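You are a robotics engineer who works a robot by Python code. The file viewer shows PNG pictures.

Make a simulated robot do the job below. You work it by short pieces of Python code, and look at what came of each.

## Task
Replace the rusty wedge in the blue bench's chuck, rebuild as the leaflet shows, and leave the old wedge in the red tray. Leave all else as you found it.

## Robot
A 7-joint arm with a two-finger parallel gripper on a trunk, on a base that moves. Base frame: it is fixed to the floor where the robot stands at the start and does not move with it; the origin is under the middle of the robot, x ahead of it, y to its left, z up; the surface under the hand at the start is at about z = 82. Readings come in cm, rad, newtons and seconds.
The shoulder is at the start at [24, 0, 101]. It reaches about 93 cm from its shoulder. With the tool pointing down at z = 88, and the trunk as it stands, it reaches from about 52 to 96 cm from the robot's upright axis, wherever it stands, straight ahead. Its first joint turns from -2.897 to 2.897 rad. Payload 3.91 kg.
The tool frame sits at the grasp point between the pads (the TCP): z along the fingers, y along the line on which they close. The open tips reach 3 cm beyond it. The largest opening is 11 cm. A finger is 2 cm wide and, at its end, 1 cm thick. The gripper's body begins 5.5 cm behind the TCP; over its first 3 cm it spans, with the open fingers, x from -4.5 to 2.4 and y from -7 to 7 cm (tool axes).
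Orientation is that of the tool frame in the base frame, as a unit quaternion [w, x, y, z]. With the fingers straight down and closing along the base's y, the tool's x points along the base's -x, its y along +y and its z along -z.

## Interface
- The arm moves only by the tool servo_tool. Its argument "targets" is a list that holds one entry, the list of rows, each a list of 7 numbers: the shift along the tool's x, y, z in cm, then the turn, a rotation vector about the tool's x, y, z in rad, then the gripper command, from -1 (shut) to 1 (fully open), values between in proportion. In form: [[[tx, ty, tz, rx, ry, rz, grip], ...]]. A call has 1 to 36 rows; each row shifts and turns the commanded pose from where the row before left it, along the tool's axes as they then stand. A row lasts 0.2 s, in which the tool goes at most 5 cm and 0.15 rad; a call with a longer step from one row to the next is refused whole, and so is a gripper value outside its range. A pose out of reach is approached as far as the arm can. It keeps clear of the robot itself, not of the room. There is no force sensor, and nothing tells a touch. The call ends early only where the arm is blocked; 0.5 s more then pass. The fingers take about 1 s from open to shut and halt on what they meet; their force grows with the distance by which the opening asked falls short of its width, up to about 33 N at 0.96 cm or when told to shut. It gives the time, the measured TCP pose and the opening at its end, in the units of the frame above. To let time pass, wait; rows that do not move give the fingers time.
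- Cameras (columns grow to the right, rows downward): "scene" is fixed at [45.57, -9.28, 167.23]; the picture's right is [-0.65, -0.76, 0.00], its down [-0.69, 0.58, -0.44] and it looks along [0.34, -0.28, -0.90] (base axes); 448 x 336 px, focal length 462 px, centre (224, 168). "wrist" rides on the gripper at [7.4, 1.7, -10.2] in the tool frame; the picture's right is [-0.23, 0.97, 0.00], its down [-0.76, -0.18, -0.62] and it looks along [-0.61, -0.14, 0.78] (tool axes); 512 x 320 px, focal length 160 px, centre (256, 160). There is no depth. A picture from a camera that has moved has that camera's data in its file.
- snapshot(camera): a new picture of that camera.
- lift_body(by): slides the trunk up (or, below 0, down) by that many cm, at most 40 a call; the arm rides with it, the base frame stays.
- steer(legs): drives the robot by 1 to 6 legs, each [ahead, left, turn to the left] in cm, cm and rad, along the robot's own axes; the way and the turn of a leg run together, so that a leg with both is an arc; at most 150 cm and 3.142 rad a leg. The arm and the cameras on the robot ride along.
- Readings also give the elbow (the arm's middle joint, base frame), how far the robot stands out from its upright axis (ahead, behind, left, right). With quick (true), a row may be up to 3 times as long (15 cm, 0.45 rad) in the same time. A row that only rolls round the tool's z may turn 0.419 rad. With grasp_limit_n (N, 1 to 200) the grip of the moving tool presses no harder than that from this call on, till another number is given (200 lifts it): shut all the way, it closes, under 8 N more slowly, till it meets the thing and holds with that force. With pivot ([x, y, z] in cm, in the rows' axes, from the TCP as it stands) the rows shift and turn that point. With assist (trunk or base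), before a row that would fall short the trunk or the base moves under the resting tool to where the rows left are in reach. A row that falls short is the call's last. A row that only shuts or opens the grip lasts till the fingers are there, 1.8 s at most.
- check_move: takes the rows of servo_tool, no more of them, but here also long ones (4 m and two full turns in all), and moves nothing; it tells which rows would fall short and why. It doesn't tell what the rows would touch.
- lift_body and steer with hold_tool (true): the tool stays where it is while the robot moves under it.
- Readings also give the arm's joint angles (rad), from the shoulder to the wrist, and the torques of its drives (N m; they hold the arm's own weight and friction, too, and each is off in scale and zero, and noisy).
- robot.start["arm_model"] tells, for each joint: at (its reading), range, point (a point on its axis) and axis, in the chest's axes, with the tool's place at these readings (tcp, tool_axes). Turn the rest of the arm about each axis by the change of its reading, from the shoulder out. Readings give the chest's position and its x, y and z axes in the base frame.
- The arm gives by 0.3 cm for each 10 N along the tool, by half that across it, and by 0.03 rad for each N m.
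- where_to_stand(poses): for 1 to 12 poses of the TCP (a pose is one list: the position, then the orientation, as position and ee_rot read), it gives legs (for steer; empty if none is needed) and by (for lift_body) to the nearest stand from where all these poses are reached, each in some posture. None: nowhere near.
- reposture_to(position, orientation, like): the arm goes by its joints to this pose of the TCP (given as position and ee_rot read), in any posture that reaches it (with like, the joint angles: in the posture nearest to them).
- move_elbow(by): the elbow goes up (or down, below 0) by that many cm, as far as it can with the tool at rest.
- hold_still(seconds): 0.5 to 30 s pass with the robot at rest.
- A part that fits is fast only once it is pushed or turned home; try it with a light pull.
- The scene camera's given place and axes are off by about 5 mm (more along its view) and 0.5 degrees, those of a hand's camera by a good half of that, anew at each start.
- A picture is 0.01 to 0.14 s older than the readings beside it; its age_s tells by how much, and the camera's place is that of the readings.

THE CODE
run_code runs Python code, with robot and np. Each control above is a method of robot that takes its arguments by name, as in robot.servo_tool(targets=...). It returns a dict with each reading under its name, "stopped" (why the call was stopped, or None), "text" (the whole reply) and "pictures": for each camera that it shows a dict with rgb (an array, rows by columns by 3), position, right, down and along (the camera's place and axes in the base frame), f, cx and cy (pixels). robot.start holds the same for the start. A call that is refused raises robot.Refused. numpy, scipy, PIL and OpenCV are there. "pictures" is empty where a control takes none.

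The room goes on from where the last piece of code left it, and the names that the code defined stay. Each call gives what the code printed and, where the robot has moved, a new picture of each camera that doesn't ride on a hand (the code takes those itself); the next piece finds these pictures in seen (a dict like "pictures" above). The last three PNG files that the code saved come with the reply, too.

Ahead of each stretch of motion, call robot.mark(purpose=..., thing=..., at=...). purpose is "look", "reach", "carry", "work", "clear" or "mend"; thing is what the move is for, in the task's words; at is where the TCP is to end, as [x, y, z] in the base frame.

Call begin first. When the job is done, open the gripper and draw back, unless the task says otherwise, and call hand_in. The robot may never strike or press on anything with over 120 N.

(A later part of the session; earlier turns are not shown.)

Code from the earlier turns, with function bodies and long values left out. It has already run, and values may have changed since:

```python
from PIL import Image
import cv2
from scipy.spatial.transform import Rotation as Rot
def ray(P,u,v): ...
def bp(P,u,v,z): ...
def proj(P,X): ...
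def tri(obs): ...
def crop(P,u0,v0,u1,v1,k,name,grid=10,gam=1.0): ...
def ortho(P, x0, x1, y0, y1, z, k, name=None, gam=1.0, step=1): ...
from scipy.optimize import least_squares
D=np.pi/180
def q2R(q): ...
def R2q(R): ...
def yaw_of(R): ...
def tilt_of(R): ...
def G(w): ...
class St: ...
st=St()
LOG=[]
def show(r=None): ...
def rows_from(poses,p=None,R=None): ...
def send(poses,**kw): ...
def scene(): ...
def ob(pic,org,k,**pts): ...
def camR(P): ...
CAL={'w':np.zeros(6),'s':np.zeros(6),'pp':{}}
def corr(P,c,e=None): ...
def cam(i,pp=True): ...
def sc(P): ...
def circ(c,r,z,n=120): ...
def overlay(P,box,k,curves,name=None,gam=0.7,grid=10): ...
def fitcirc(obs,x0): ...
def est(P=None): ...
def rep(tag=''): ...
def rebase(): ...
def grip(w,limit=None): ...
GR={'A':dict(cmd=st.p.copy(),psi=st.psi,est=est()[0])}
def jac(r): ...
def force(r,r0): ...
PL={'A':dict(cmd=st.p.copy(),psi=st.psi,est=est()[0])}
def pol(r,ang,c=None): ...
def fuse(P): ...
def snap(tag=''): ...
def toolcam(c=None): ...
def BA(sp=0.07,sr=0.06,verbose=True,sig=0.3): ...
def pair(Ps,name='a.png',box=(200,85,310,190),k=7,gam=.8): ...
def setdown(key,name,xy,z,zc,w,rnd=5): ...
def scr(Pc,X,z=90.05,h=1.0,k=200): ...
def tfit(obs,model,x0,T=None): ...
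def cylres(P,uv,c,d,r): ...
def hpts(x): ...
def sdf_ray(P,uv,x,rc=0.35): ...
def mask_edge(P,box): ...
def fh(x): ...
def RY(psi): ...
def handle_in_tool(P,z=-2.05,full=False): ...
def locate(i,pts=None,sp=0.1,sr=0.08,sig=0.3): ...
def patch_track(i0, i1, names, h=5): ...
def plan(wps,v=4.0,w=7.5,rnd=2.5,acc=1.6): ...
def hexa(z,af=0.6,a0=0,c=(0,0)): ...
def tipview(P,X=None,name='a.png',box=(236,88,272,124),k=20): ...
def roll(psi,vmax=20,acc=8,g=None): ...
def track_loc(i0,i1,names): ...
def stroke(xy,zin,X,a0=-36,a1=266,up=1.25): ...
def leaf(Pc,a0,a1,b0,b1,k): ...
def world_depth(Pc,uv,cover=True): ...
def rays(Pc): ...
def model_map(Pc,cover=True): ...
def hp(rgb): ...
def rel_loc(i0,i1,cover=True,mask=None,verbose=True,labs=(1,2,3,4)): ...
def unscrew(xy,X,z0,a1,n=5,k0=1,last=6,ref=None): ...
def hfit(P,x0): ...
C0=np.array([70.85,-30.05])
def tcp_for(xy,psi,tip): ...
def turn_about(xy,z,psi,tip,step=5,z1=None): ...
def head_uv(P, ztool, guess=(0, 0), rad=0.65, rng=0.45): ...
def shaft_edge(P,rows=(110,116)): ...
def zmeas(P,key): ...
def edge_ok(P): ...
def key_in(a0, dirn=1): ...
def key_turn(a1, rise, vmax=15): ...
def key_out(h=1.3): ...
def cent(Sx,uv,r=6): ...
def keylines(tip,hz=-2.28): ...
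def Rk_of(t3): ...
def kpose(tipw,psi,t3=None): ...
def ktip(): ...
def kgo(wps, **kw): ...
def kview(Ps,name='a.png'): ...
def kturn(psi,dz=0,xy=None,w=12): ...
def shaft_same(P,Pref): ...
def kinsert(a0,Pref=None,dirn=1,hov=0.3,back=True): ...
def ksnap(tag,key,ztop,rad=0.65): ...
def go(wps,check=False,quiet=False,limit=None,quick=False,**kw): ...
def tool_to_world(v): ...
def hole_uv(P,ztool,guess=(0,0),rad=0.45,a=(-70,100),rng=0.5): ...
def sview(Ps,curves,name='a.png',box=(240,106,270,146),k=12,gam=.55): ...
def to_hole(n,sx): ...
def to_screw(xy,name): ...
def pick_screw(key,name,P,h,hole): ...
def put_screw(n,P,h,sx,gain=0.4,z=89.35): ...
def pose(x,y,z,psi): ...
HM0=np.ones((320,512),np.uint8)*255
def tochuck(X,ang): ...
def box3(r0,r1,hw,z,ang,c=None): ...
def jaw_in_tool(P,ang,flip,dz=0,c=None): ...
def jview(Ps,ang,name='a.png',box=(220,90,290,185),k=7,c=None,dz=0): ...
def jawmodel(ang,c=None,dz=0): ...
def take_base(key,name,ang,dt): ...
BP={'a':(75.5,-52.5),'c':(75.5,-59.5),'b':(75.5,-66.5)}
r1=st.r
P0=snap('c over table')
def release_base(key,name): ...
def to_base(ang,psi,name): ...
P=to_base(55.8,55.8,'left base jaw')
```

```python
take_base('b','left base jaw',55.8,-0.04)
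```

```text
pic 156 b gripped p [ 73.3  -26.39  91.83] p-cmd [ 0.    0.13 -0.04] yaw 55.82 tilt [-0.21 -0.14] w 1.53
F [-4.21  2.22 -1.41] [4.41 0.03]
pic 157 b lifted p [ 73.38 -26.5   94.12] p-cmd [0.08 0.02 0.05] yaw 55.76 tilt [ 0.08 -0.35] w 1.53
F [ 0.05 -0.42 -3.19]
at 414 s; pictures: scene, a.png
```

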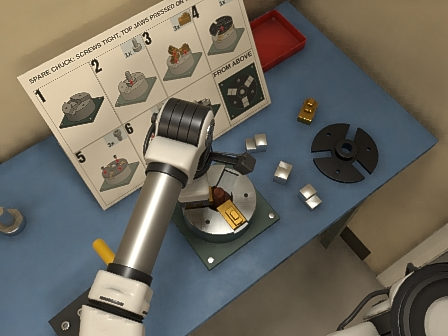

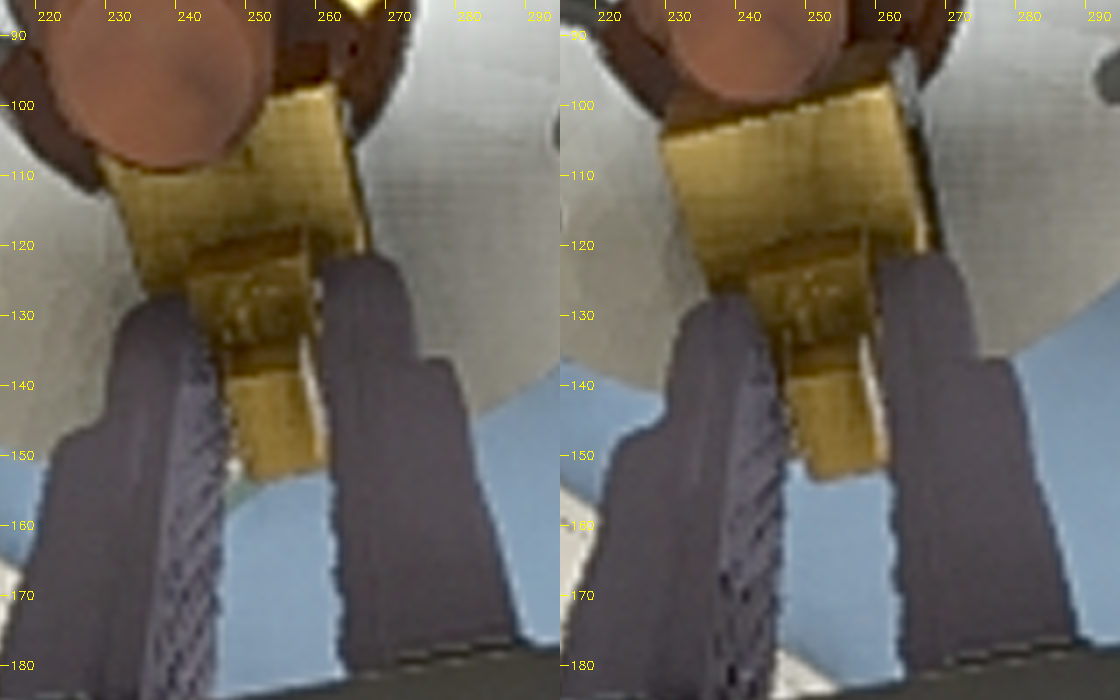

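```python
def put_base(key,name):
    psi=st.psi; z=GR[key]['est'][2]-4.73-0.22
    go([(*st.p[:2],98,psi,-1,1.5),(*BP[key],95,psi,-1),(*BP[key],z+1.0,psi,-1,1.8),(*BP[key],z,psi,-1,0.35)],rnd=[1.5,4,0.5],acc=1.0,quiet=True); r1=st.r
    P=snap(key+' down'); PL[key]=dict(cmd=st.p.copy(),psi=st.psi,est=P['p'],pic=len(LOG)-1)
    Pr=release_base(key,name); print('F held',force(r1,st.r)); return P,Pr
P1,P2=put_base('b','left base jaw'); pair([P1,P2],'b.png',box=(215,85,295,185),k=5,gam=.65)
P=to_base(175.8,-4.2,'near base jaw'); jview([P],175.8,box=(215,85,285,180),k=6)
```

```text
pic 158 b down p [ 75.64 -66.41  87.43] p-cmd [0.14 0.09 0.55] yaw 55.86 tilt [ 0.11 -0.45] w 1.53
pic 159 b released p [ 75.63 -66.54  87.  ] p-cmd [ 0.13 -0.04  0.13] yaw 55.72 tilt [-0.26 -0.05] w 2.81
F held [1.05 3.24 7.86]
pic 160 at near base jaw p [ 66.63 -29.77  91.99] p-cmd [ 0.07 -0.04  0.04] yaw -4.33 tilt [-0.07 -0.22] w 2.65
[4.23 0.03]
at 424 s; pictures: scene, b.png, a.png
```

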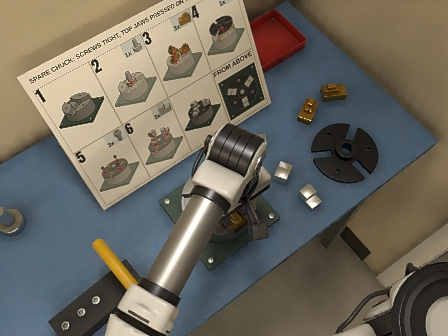

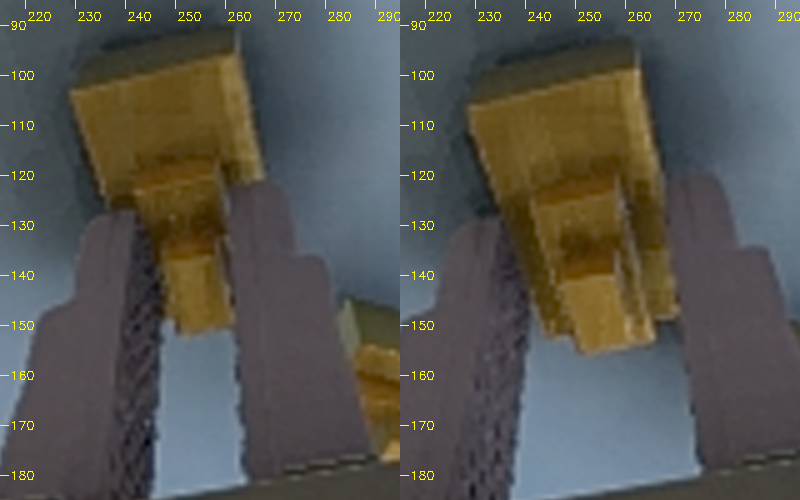

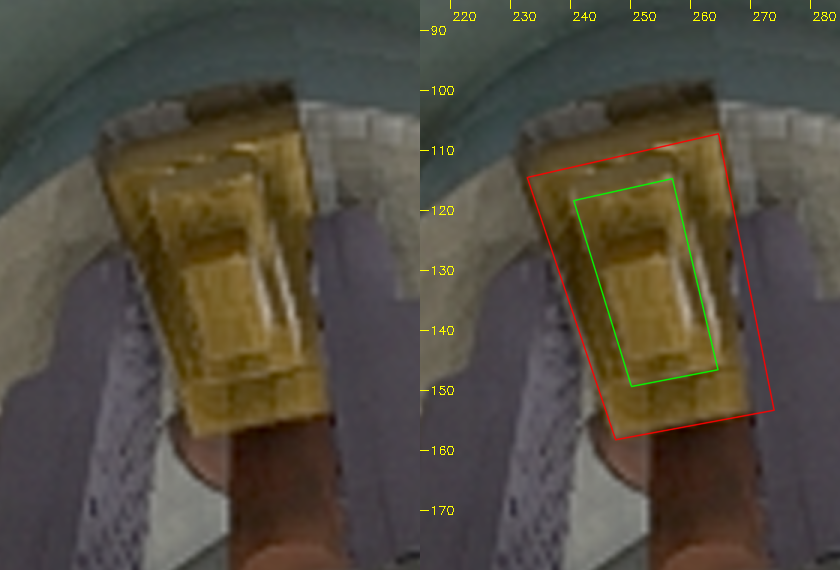

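```python
take_base('a','near base jaw',175.8,0.0)
```

```text
pic 161 a gripped p [ 66.61 -29.79  91.93] p-cmd [ 0.05 -0.05  0.06] yaw -4.34 tilt [-0.19 -0.23] w 1.54
F [0.1  0.2  0.05] [4.24 0.05]
pic 162 a lifted p [ 66.54 -29.82  94.13] p-cmd [-0.02 -0.08  0.06] yaw -4.38 tilt [-0.2  -0.24] w 1.54
F [-0.66 -0.09 -3.8 ]
at 427 s; pictures: scene, a.png
```

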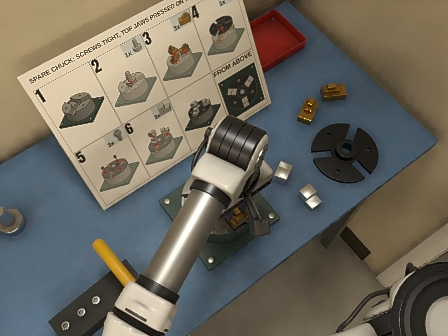

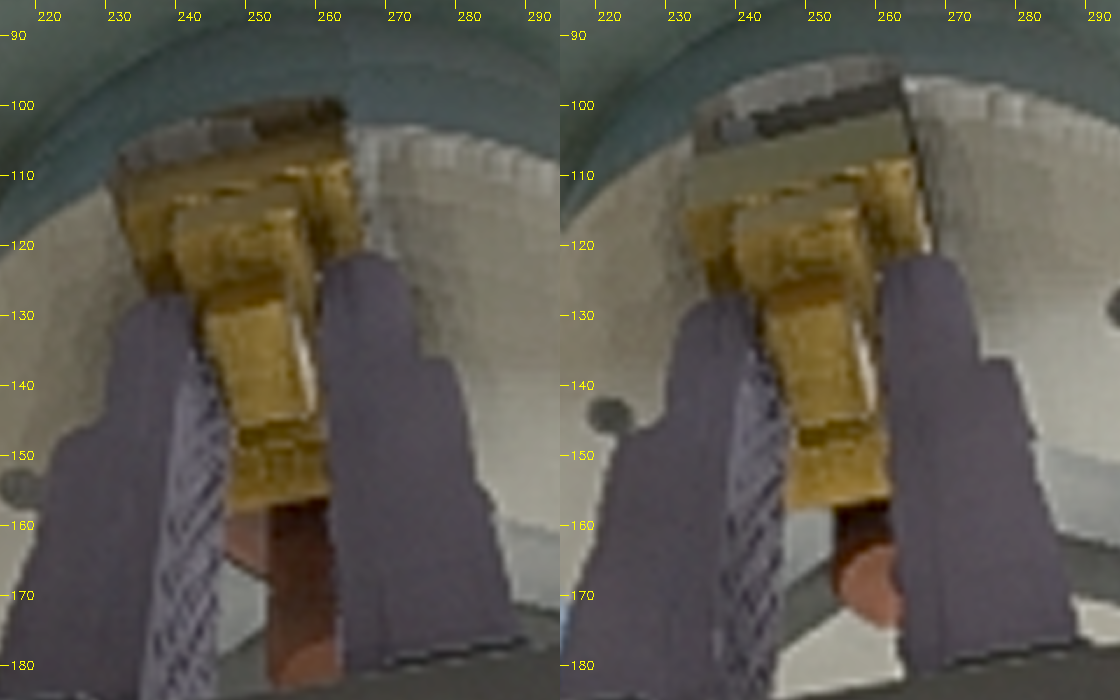

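```python
P1,P2=put_base('a','near base jaw'); pair([P1,P2],'b.png',box=(215,85,295,185),k=5,gam=.65)
robot.mark(purpose='reach',thing='rusty wedge',at=[*C0,92.1])
go([(*st.p[:2],97,-4.2,G(3.2)),(*C0,97.5,-4.2,G(3.8)),(*C0,94.8,-4.2,G(3.8),1.0)],rnd=[5,2],quiet=True)
P=snap('above wedge'); i=len(LOG)-1
overlay(cam(i),(185,35,325,180),7,[circ(C0,0.98,91.1),circ(C0,2.35,86.6),circ(C0,2.5,88.6)]+[box3(2,6.45,1.53,88.6,a) for a in (175.8,55.8,-64.2)],'a.png',gam=.75)
```

```text
pic 163 a down p [ 75.64 -52.38  87.1 ] p-cmd [0.14 0.12 0.12] yaw -4.31 tilt [-0.15 -0.08] w 0.0
pic 164 a released p [ 75.64 -52.37  87.1 ] p-cmd [0.14 0.13 0.12] yaw -4.30 tilt [-0.14 -0.09] w 2.79
F held [-0.08  0.25  1.26]
pic 165 above wedge p [ 70.74 -29.91  94.84] p-cmd [-0.11  0.14  0.04] yaw -4.10 tilt [ 0.15 -0.01] w 3.72
at 436 s; pictures: scene, b.png, a.png
```

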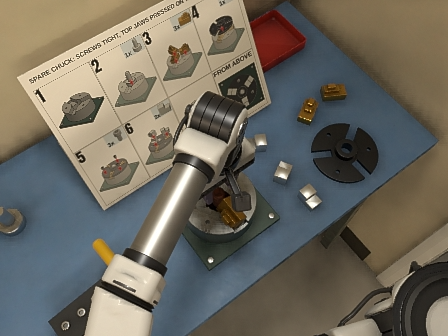

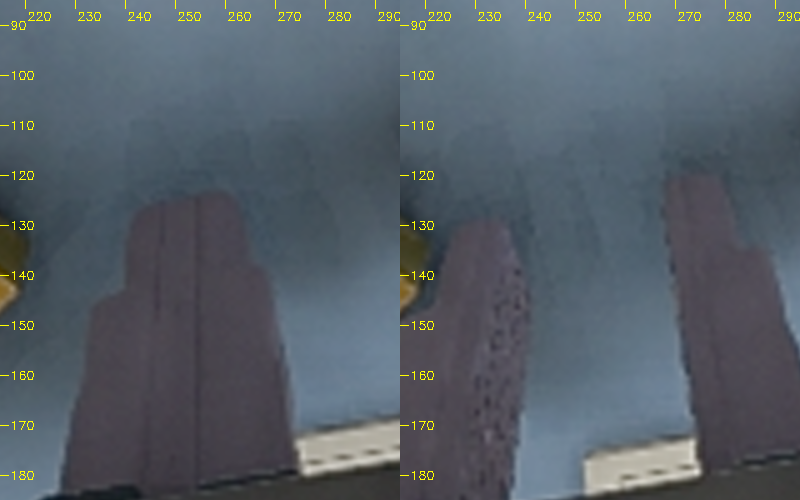

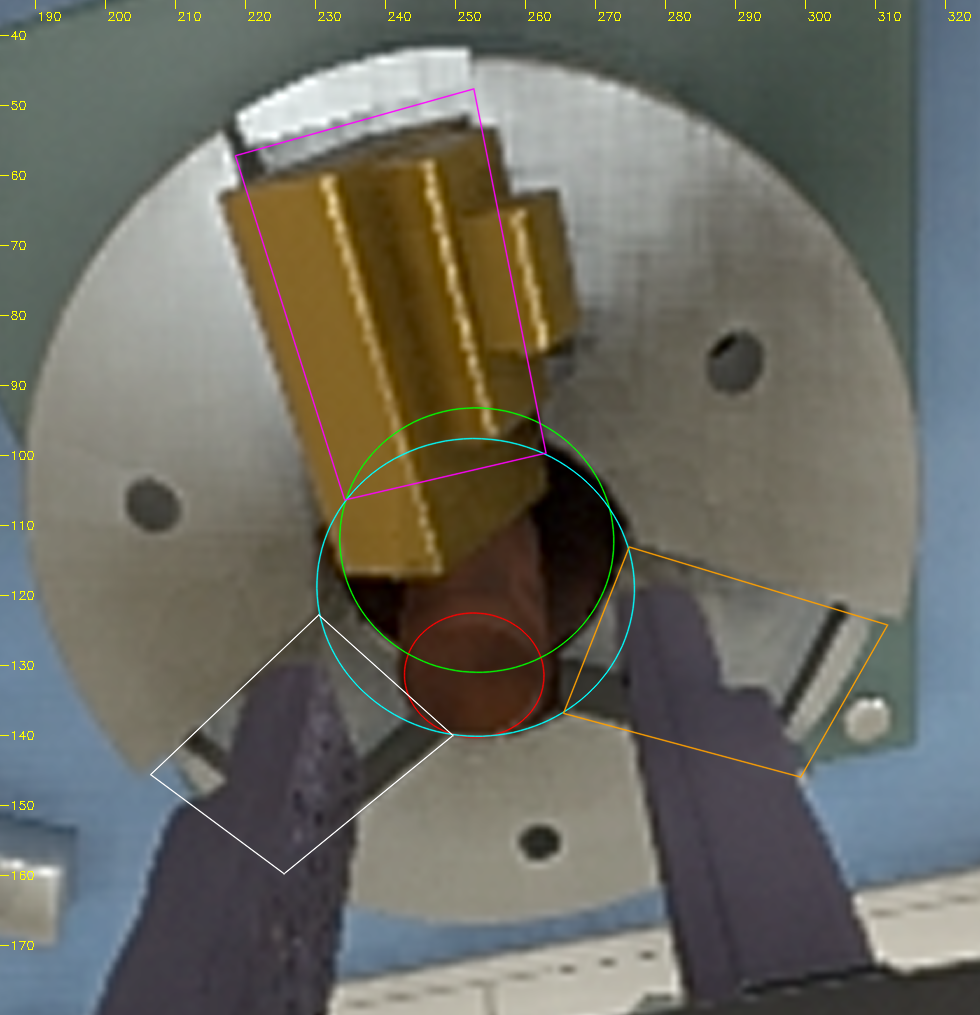

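```python
P=snap('jaw a fallen'); S=scene()
Image.fromarray(cv2.resize(P['rgb'],None,fx=2,fy=2,interpolation=cv2.INTER_CUBIC)).save('a.png')
crop(P,195,40,305,150,9,'b.png',gam=.6)
uv=proj(sc(S),[*C0,88.6]); print(uv)
crop(S,int(uv[0])-70,int(uv[1])-60,int(uv[0])+70,int(uv[1])+60,7,'c.png',gam=.7)
```

```text
pic 166 jaw a fallen p [ 70.74 -29.91  94.84] p-cmd [-0.11  0.14  0.04] yaw -4.10 tilt [ 0.15 -0.01] w 3.72
[218.83 198.1 ]
at 436 s; pictures: a.png, b.png, c.png
```

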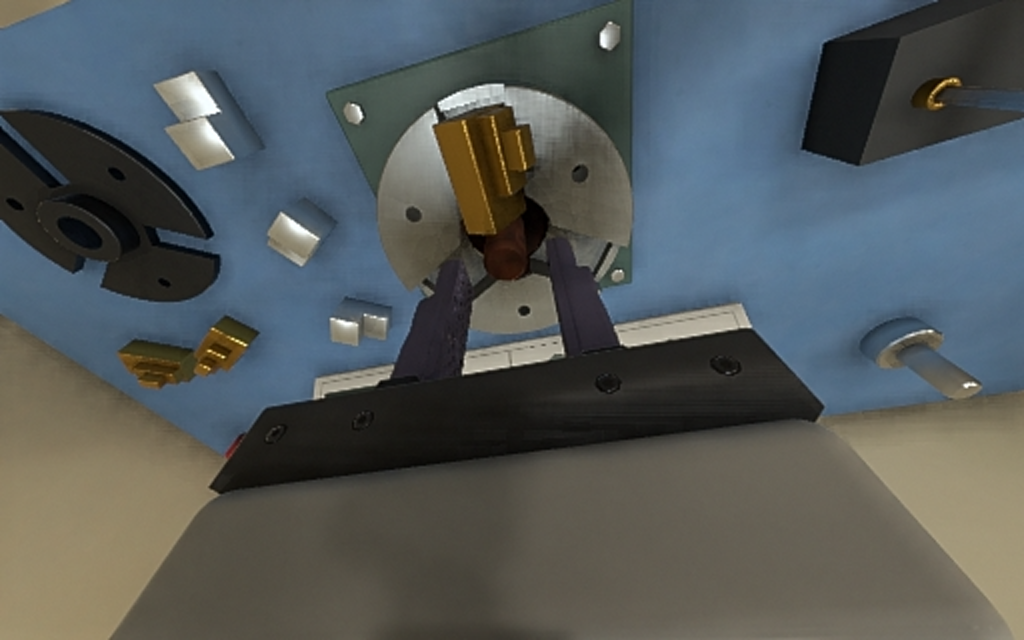

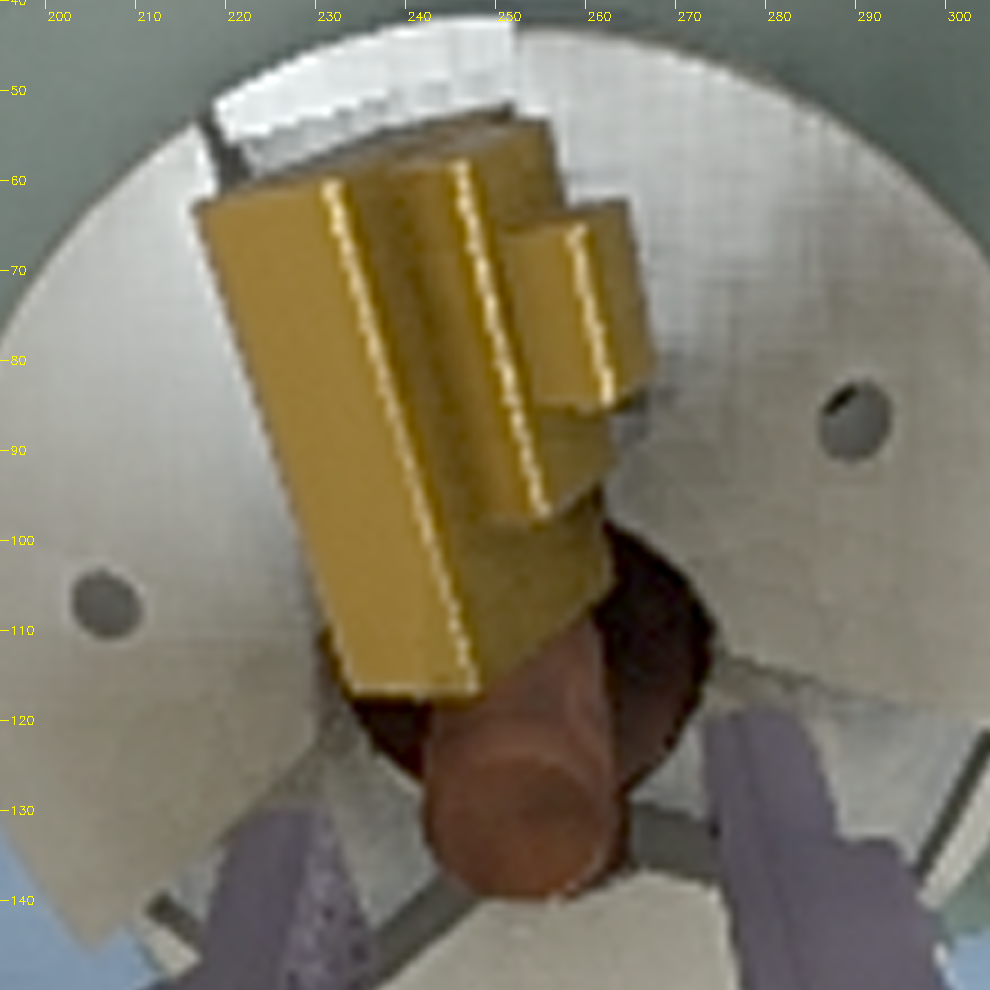

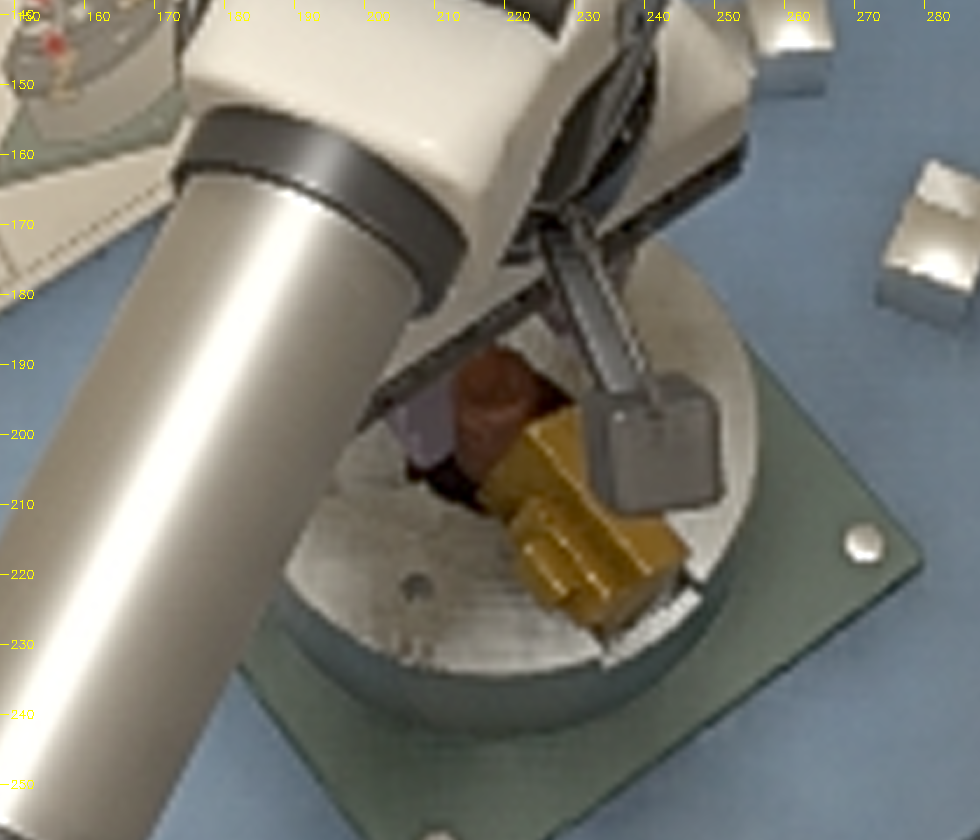

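```python
p_,R_=rel_loc(165,166,cover=False,mask=HM0)
W=cam(166); SS=sc(S)
def jaw_pts(x,L):
    # L: local (r-3.85,t,h-1); x: centre xyz, rotvec deg (about chuck-jaw axes)
    R0=Rot.from_euler('z',175.8,degrees=True)*Rot.from_rotvec(np.array(x[3:6])*D)
    return R0.apply(np.array(L,float)-[3.85,0,1])+x[:3]
obsW=[((6.38,1.45,2),(231.5,60)),((1.3,1.45,2),(247.5,116.5)),((6.38,1.45,0),(216.5,62.5)),((1.3,1.45,0),(233.5,117)),
((6.2,.72,2.8),(246,58)),((2.9,.72,2.8),(255,97.3)),((5.45,.48,3.45),(259,65)),((3.9,.48,3.45),(262.5,85)),((5.45,-.48,3.45),(264.5,62.5)),((3.9,-.48,3.45),(267.5,81)),((6.2,-.72,2.8),(256,53.5)),((2.9,-.72,2.8),(263.5,91)),((1.3,-1.45,2),(263,105))]
obsS=[((1.3,1.45,2),(223.5,199)),((6.38,1.45,2),(239,218)),((6.38,1.45,0),(246.5,216.5)),((1.3,-1.45,2),(216.3,209))]
def res(x):
    a=proj(W,jaw_pts(x,[o[0] for o in obsW]))-[o[1] for o in obsW]
    b=proj(SS,jaw_pts(x,[o[0] for o in obsS]))-[o[1] for o in obsS]
    return np.r_[a.ravel(),b.ravel()]
s=least_squares(res,np.r_[pol(3.85,175.8),89,45,0,0],loss='soft_l1'); xa=s.x; print(xa,tochuck(xa[:3],175.8)); print(np.round(s.fun,1).reshape(-1,2))
def bx(r0,r1,hw,h): return [(r0,-hw,h),(r0,hw,h),(r1,hw,h),(r1,-hw,h),(r0,-hw,h)]
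JM=[bx(1.3,6.38,1.45,0),bx(1.3,6.38,1.45,2),bx(2.9,6.2,.72,2.8),bx(3.9,5.45,.48,3.45)]
cv=[jaw_pts(xa,m) for m in JM]
overlay(W,(195,40,305,150),9,cv,'a.png',gam=.6); overlay(SS,(190,170,270,250),12,cv,'b.png')
for m,c in zip(JM,cv):
    for a,b in zip(m[:4],c[:4]): print(a,np.round(tochuck(b,175.8),2))
```

```text
166 jaw a fallen n [ 0  0 10  0 11] med 0.01 tcp [70.739, -29.904, 94.84] yaw -4.09 tilt [ 0.15 -0.02] tip [ 70.77 -29.91  83.64]
[ 67.17 -29.97  88.35  59.05  -0.77   0.71] [3.67 0.19]
[[ 2.  -1.2]
 [ 2.1  0.7]
 [-0.8 -0.2]
 [ 0.6 -0.4]
 [ 1.1 -0.6]
 [ 1.3  0.8]
 [-1.6  0.9]
 [-1.2  0.5]
 [-1.6  0.1]
 [-1.2  0.7]
 [-0.1 -0.5]
 [ 0.   1.1]
 [ 0.2 -0.5]
 [-0.8  0.3]
 [ 0.9  2.7]
 [ 0.9  0.8]
 [-0.1  0.1]]
(1.3, -1.45, 0) [1.15 0.29]
(1.3, 1.45, 0) [1.1  1.78]
(6.38, 1.45, 0) [6.18 1.8 ]
(6.38, -1.45, 0) [6.23 0.31]
(1.3, -1.45, 2) [ 1.14 -1.43]
(1.3, 1.45, 2) [1.09 0.06]
(6.38, 1.45, 2) [6.17 0.08]
(6.38, -1.45, 2) [ 6.22 -1.41]
(2.9, -0.72, 2.8) [ 2.73 -1.73]
(2.9, 0.72, 2.8) [ 2.7  -0.99]
(6.2, 0.72, 2.8) [ 6.   -0.98]
(6.2, -0.72, 2.8) [ 6.02 -1.72]
(3.9, -0.48, 3.45) [ 3.72 -2.16]
(3.9, 0.48, 3.45) [ 3.7  -1.67]
(5.45, 0.48, 3.45) [ 5.25 -1.66]
(5.45, -0.48, 3.45) [ 5.27 -2.16]
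at 436 s; pictures: a.png, b.png
```

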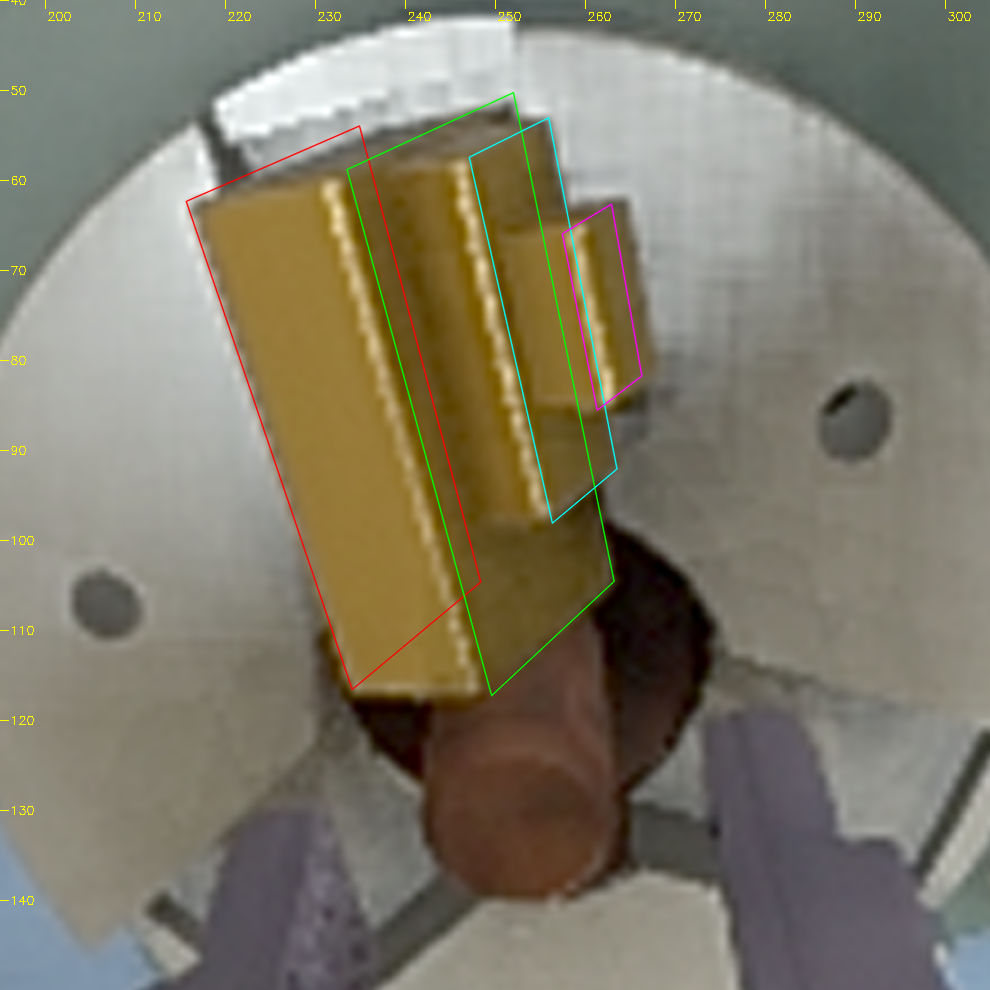

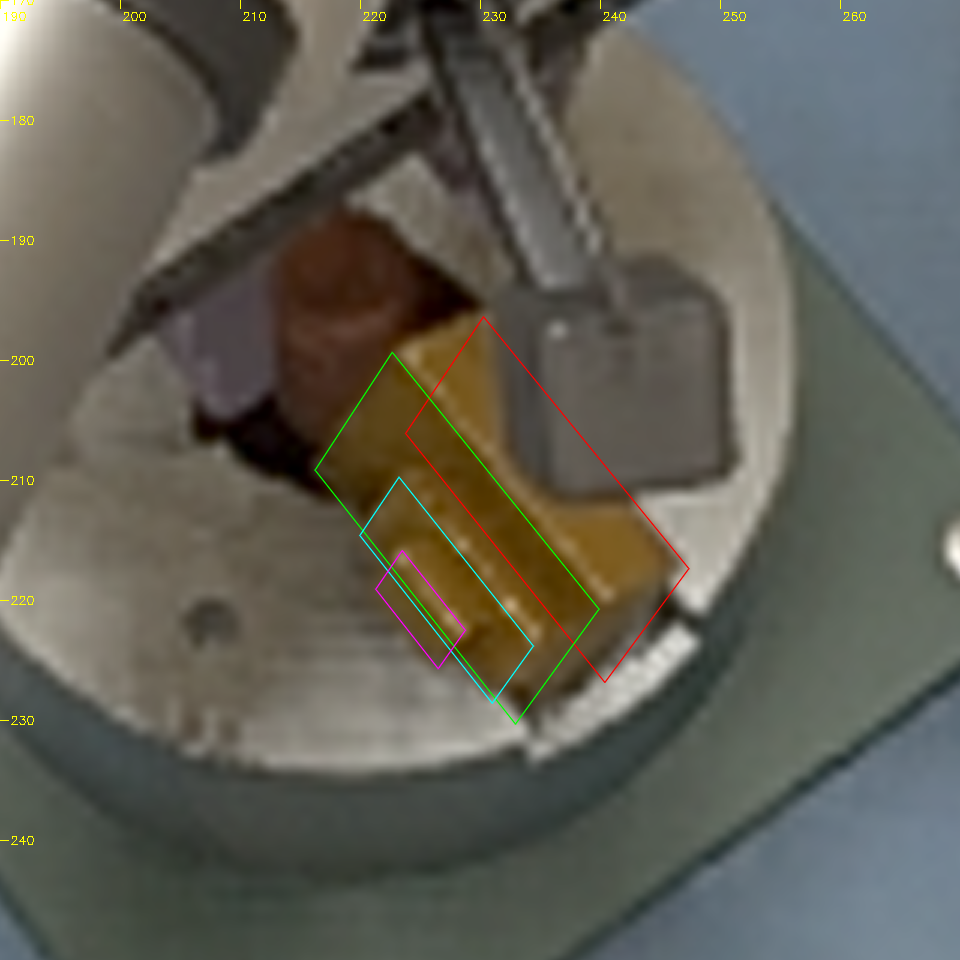

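```python
for i in range(147,167): print(i,LOG[i]['tag'],np.round(LOG[i]['p'],2),'w',LOG[i]['w'])
ims=[[crop(LOG[i],220,105,290,185,7,None,gam=.6) for i in row] for row in ([148,149,PL['c']['pic']],[156,157,PL['b']['pic']],[160,161,162])]
Image.fromarray(np.vstack([np.hstack(r) for r in ims])).save('a.png')
```

```text
147 at c open [ 72.64 -33.95  92.01] w 2.88
148 c gripped [ 72.77 -33.8   91.88] w 1.52
149 c lifted [ 72.82 -33.73  94.03] w 1.52
150 c over table [ 75.54 -59.44  88.3 ] w 1.52
151 c down? [ 75.74 -59.43  87.17] w 1.52
152 c down? [ 75.72 -59.49  87.13] w 1.52
153 c down [ 75.69 -59.48  87.14] w 1.52
154 c released [ 75.63 -59.48  87.11] w 2.83
155 at left base jaw [ 73.3  -26.4   91.94] w 2.65
156 b gripped [ 73.3  -26.39  91.83] w 1.53
157 b lifted [ 73.38 -26.5   94.12] w 1.53
158 b down [ 75.64 -66.41  87.43] w 1.53
159 b released [ 75.63 -66.54  87.  ] w 2.81
160 at near base jaw [ 66.63 -29.77  91.99] w 2.65
161 a gripped [ 66.61 -29.79  91.93] w 1.54
162 a lifted [ 66.54 -29.82  94.13] w 1.54
163 a down [ 75.64 -52.38  87.1 ] w 0.0
164 a released [ 75.64 -52.37  87.1 ] w 2.79
165 above wedge [ 70.74 -29.91  94.84] w 3.72
166 jaw a fallen [ 70.74 -29.91  94.84] w 3.72
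at 436 s; pictures: a.png
```

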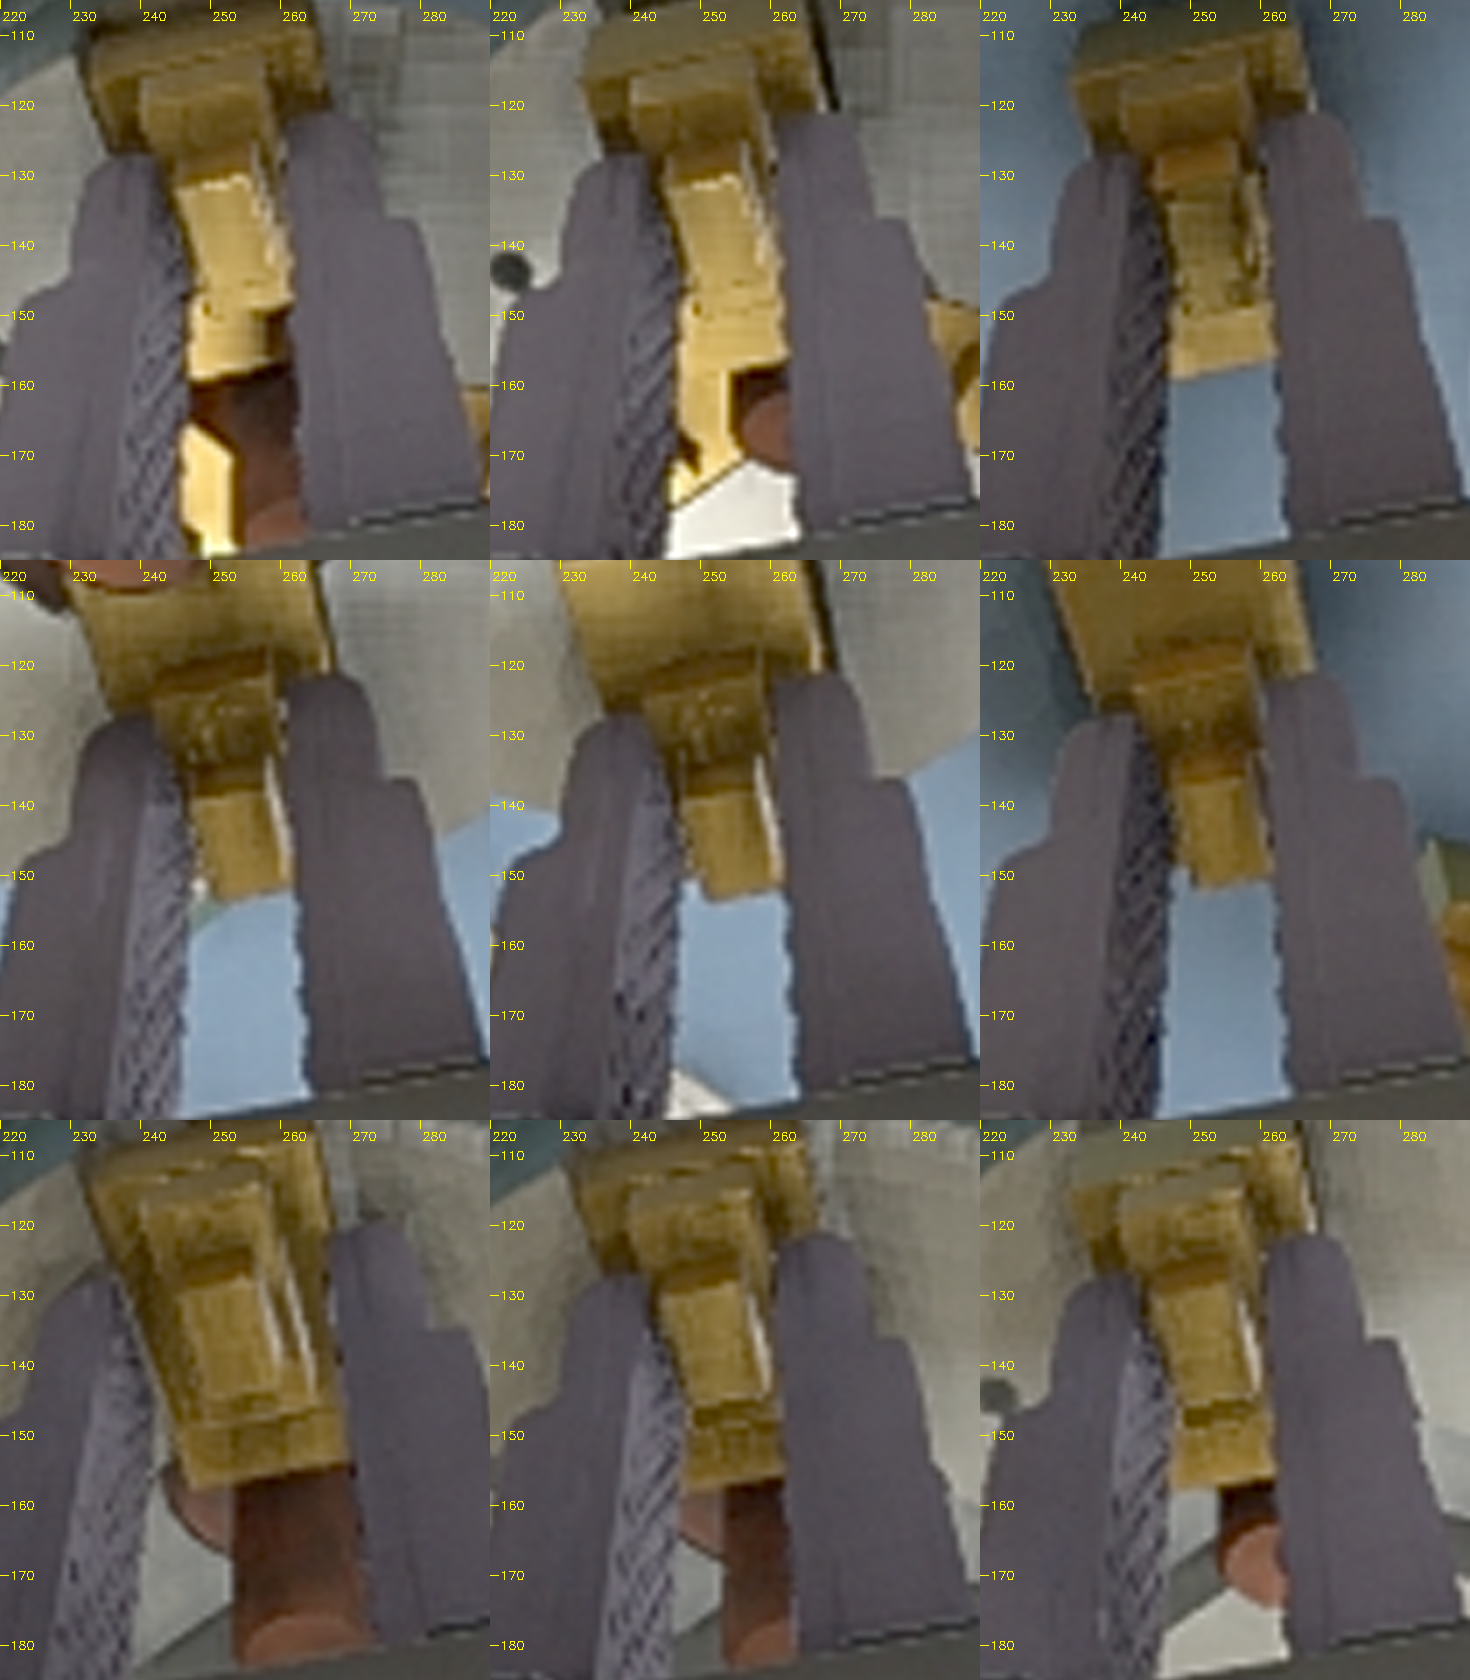

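```python
ims=[crop(LOG[i],230,105,272,170,9,None,gam=.6) for i in (148,149,150,151)]
Image.fromarray(np.hstack(ims)).save('a.png')
ims=[crop(LOG[i],205,110,300,175,9,None,gam=.55) for i in (163,164)]
Image.fromarray(np.hstack(ims)).save('b.png')
print(st.r['text'])
```

```text
time: 435.5
position: [70.69, -29.97, 94.79]
ee_rot: [0.001, 0.036, 0.999, -0.001]
gripper_width: 3.72
joint angles: [-1.173, 1.635, 1.438, 2.302, 1.435, 1.625, 2.075]
joint torques: [0.37, 12.2, -7.72, -0.64, -0.05, 0.1, -0.01]
elbow: [52.33, 1.35, 112.66]
joints allow a turn about the tool's z of: [0.873, -5.236]
trunk travel left (down, up): [-61.4, 6.8]
robot x, y, heading: [11.4, -30.4, 0.001]
stands out: [64.2, 34.0, 38.0, 34.0]
chest position: [25.33, -30.61, 110.1]
chest axes: [[1.0, 0.0, 0.0001], [0.0, 1.0, 0.0], [-0.0001, 0.0, 1.0]]
at 436 s; pictures: a.png, b.png
```

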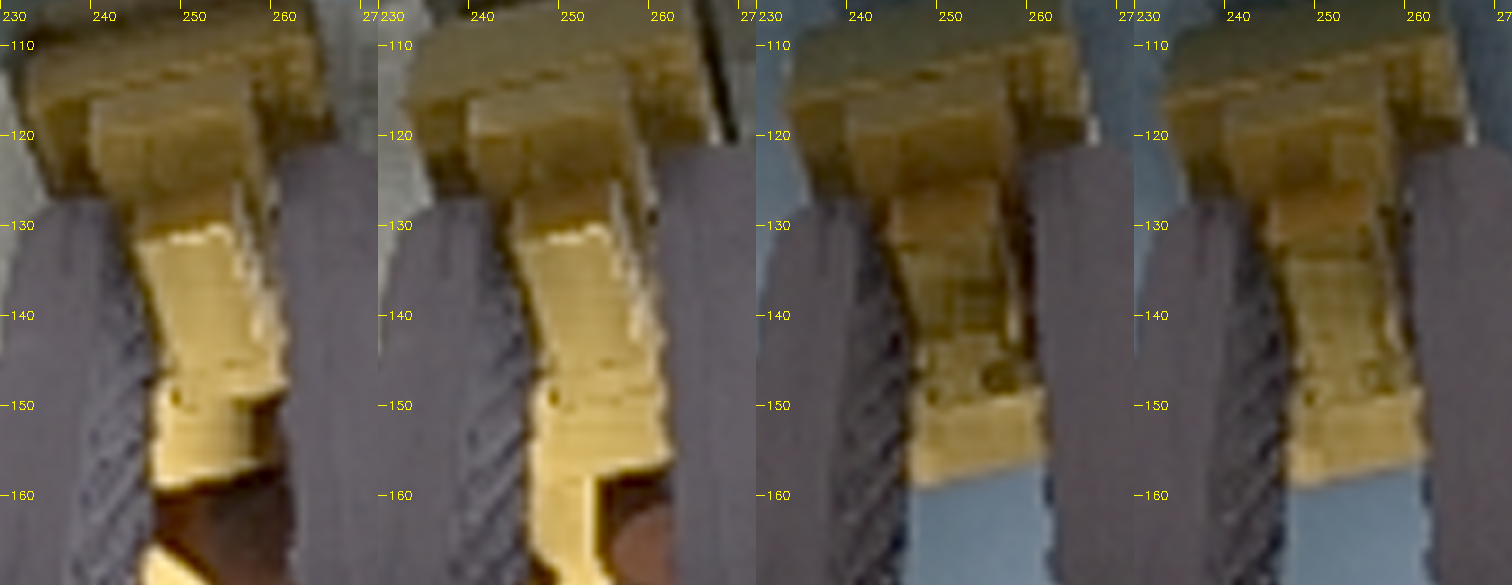

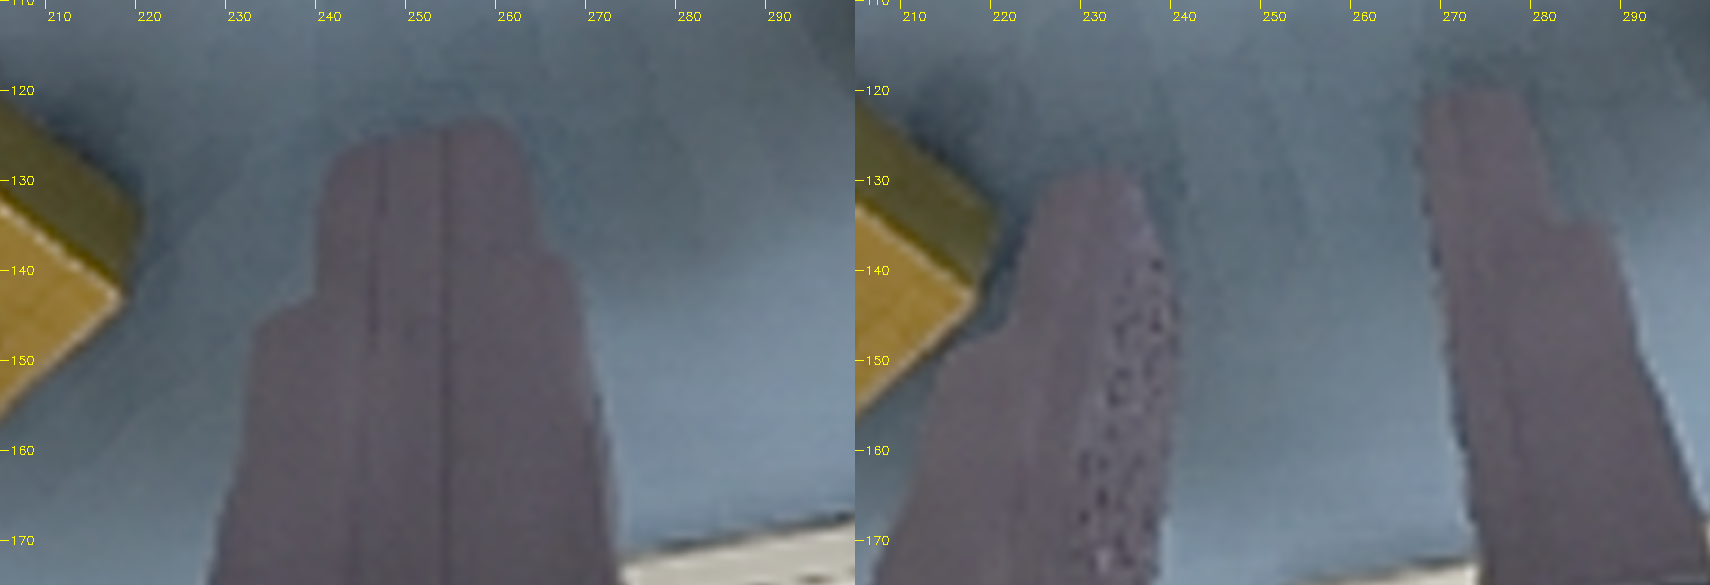

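```python
ea=np.array([np.cos(175.8*D),np.sin(175.8*D)]); na=np.array([-ea[1],ea[0]])
def ch(r,t): return C0+r*ea+t*na
q=ch(4.2,-0.15)
robot.mark(purpose='mend',thing='near base jaw',at=[*q,91.9])
go([(*q,94.8,-4.2,G(5.5),1.2),(*q,92.25,-4.2,G(5.5),0.6)],rnd=1.2,acc=.5); r0=st.r
P=snap('astride a'); print(tochuck(P['p'],175.8))
W2=cam(len(LOG)-1)
cv=[jaw_pts(xa,m) for m in JM]
Image.fromarray(np.hstack([crop(P,195,70,310,185,7,None,gam=.6),overlay(W2,(195,70,310,185),7,cv,gam=.6)])).save('a.png')
```

```text
t 438.4 pos [ 66.67 -29.74  92.1 ] d [-0.   -0.15 -0.15] yaw -4.13 tilt [ 0.11 -0.23] w 6.01 stop None
   q [-1.25  1.6   1.5   2.44  1.49  1.59  2.02] tau [ 0.3  11.33 -6.76 -0.56 -0.01 -0.05 -0.03] elb [50.12, 2.49, 111.44] chest [25.33, -30.61, 110.1]
pic 167 astride a p [ 66.74 -29.69  92.16] p-cmd [ 0.07 -0.09 -0.09] yaw -4.11 tilt [ 0.26 -0.17] w 6.01
[ 4.12 -0.06]
at 438 s; pictures: scene, a.png
```

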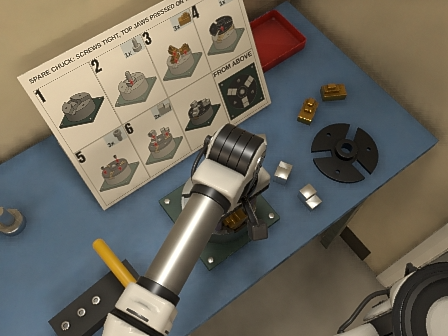

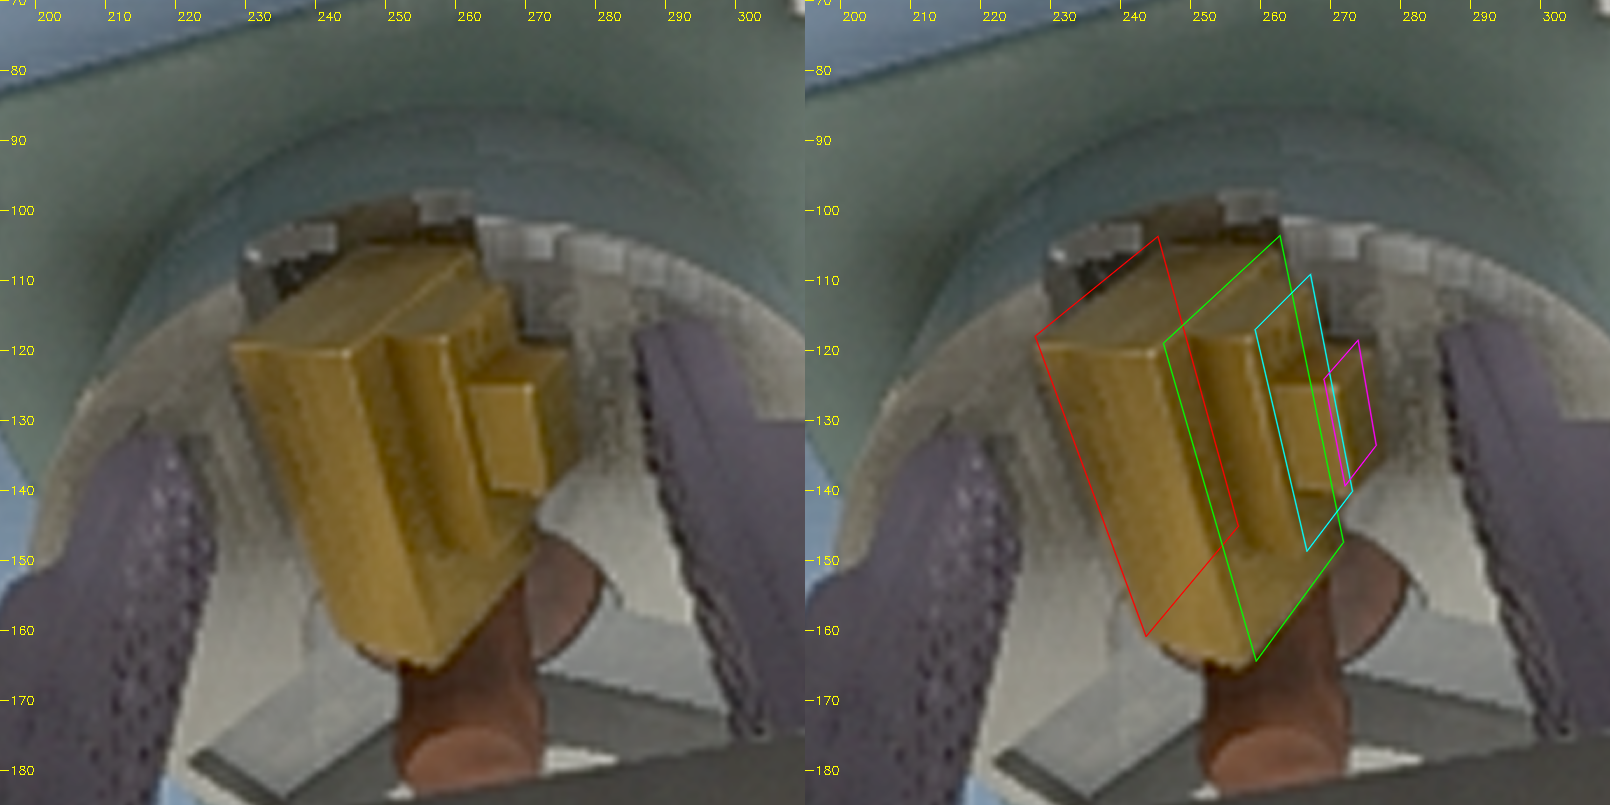

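```python
# corner lists: ids -> local coordinates from dims
def LC(d):
    r0,r1,hw,hb,ra,rb,wr,hr,ta,tb,wt,ht=d
    return dict(bo0=(r1,hw,0),bi0=(r0,hw,0),bo=(r1,hw,hb),bi=(r0,hw,hb),bo_=(r1,-hw,hb),bi_=(r0,-hw,hb),ro=(rb,wr,hr),ri=(ra,wr,hr),ro_=(rb,-wr,hr),ri_=(ra,-wr,hr),rob=(rb,wr,hb),to=(tb,wt,ht),ti=(ta,wt,ht),to_=(tb,-wt,ht),ti_=(ta,-wt,ht),tob=(tb,wt,hr),tib=(ta,wt,hr))
o1=dict(bo=(231.5,60),bi=(247.5,116.7),bo0=(216.3,62.5),bi0=(233.5,117),ro=(246,58),ri=(255,97.3),to=(259,65),ti=(262.5,85),to_=(264.7,62.3),ti_=(267.7,81),ro_=(256,53.5),ri_=(263.5,91),bi_=(263,105),tob=(250.5,66))
o2=dict(bo0=(227.7,119),bo=(244.5,120.3),bi=(256.5,165.3),bi0=(243.5,160.5),ro=(258.5,118),ro_=(267,110.7),rob=(249.5,118.3),to=(270.3,125),ti=(272.7,140.5),to_=(275.8,119.5),ti_=(277.7,135.5),tob=(261.5,125),tib=(264.5,139.5),bo_=(262.5,105),bi_=(271.3,148))
o3=dict(bi=(223.5,199),bo=(239.7,219.5),bo0=(246.5,216.5),bi_=(216.3,209))
d0=np.array([1.3,6.38,1.45,2,2.9,6.2,.78,2.8,3.9,5.45,.48,3.45])
def res2(z):
    L=LC(z[6:18]); out=[]
    for Pc,o,wg in ((W,o1,1),(corr(LOG[167],CAL['w'],np.r_[z[18:21],0,0,0]),o2,1),(SS,o3,.6)):
        out.append(wg*(proj(Pc,jaw_pts(z[:6],[L[k] for k in o]))-list(o.values())).ravel()/0.6)
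    return np.r_[np.concatenate(out),(z[6:18]-d0)/np.array([.1,.1,.05,.2,.2,.2,.1,.2,.2,.2,.1,.2]),z[18:21]/.07]
s=least_squares(res2,np.r_[xa,d0,0,0,0],loss='soft_l1'); z_=s.x; print(z_[:6],z_[6:18],z_[18:]); print(np.abs(s.fun[:-15]).mean()*.6)
L=LC(z_[6:18])
for k in L: X=jaw_pts(z_[:6],[L[k]])[0]; print(k,np.round(tochuck(X,175.8),2),round(X[2],2))
X=jaw_pts(z_[:6],[(4,-z_[8],0)])[0]; print('A',tochuck(X,175.8),X[2])
```

```text
[ 67.13 -29.89  88.56  56.01  -0.56   0.06] [1.34 6.29 1.46 1.84 3.02 6.15 0.73 2.73 3.96 5.48 0.46 3.59] [-0.02  0.04 -0.  ]
0.2516762843971754
bo0 [6.16 1.75] 89.23
bi0 [1.21 1.76] 89.19
bo [6.15 0.22] 90.26
bi [1.19 0.24] 90.21
bo_ [ 6.16 -1.41] 87.84
bi_ [ 1.21 -1.39] 87.79
ro [ 6.   -0.92] 90.15
ri [ 2.88 -0.91] 90.13
ro_ [ 6.01 -1.74] 88.94
ri_ [ 2.88 -1.73] 88.91
rob [ 6.01 -0.18] 89.66
to [ 5.33 -1.78] 90.4
ti [ 3.81 -1.78] 90.39
to_ [ 5.33 -2.3 ] 89.64
ti_ [ 3.81 -2.3 ] 89.62
tob [ 5.34 -1.07] 89.92
tib [ 3.81 -1.06] 89.91
A [3.89 0.12] 86.78941179011136
at 438 s; pictures: none, as the robot has not moved
```

```python
q=st.p[:2]+(4.3-4.12)*ea+(-0.27+0.06)*na
go([(*q,91.98,-4.2,G(4.3))],v=.3,acc=.3,quiet=True); P=snap('lower'); print(tochuck(P['p'],175.8),force(st.r,r0)); r1=st.r
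if force(st.r,r0)[2]<2.5:
    go([(*q,91.8,-4.2,st.g)],v=.2,acc=.3,quiet=True); P=snap('lower'); print(tochuck(P['p'],175.8),force(st.r,r0),force(st.r,r1))
crop(P,205,85,305,185,8,'a.png',gam=.6)
```

```text
pic 168 lower p [ 66.42 -29.36  91.87] p-cmd [-0.09  0.01 -0.11] yaw -4.06 tilt [ 0.13 -0.1 ] w 4.3
[ 4.47 -0.37] [ 0.45 -0.15  0.19]
pic 169 lower p [ 66.56 -29.36  91.83] p-cmd [0.05 0.01 0.03] yaw -4.16 tilt [ 0.15 -0.23] w 4.3
[ 4.33 -0.37] [ 0.04 -0.23  1.13] [-0.41 -0.09  0.94]
at 440 s; pictures: scene, a.png
```

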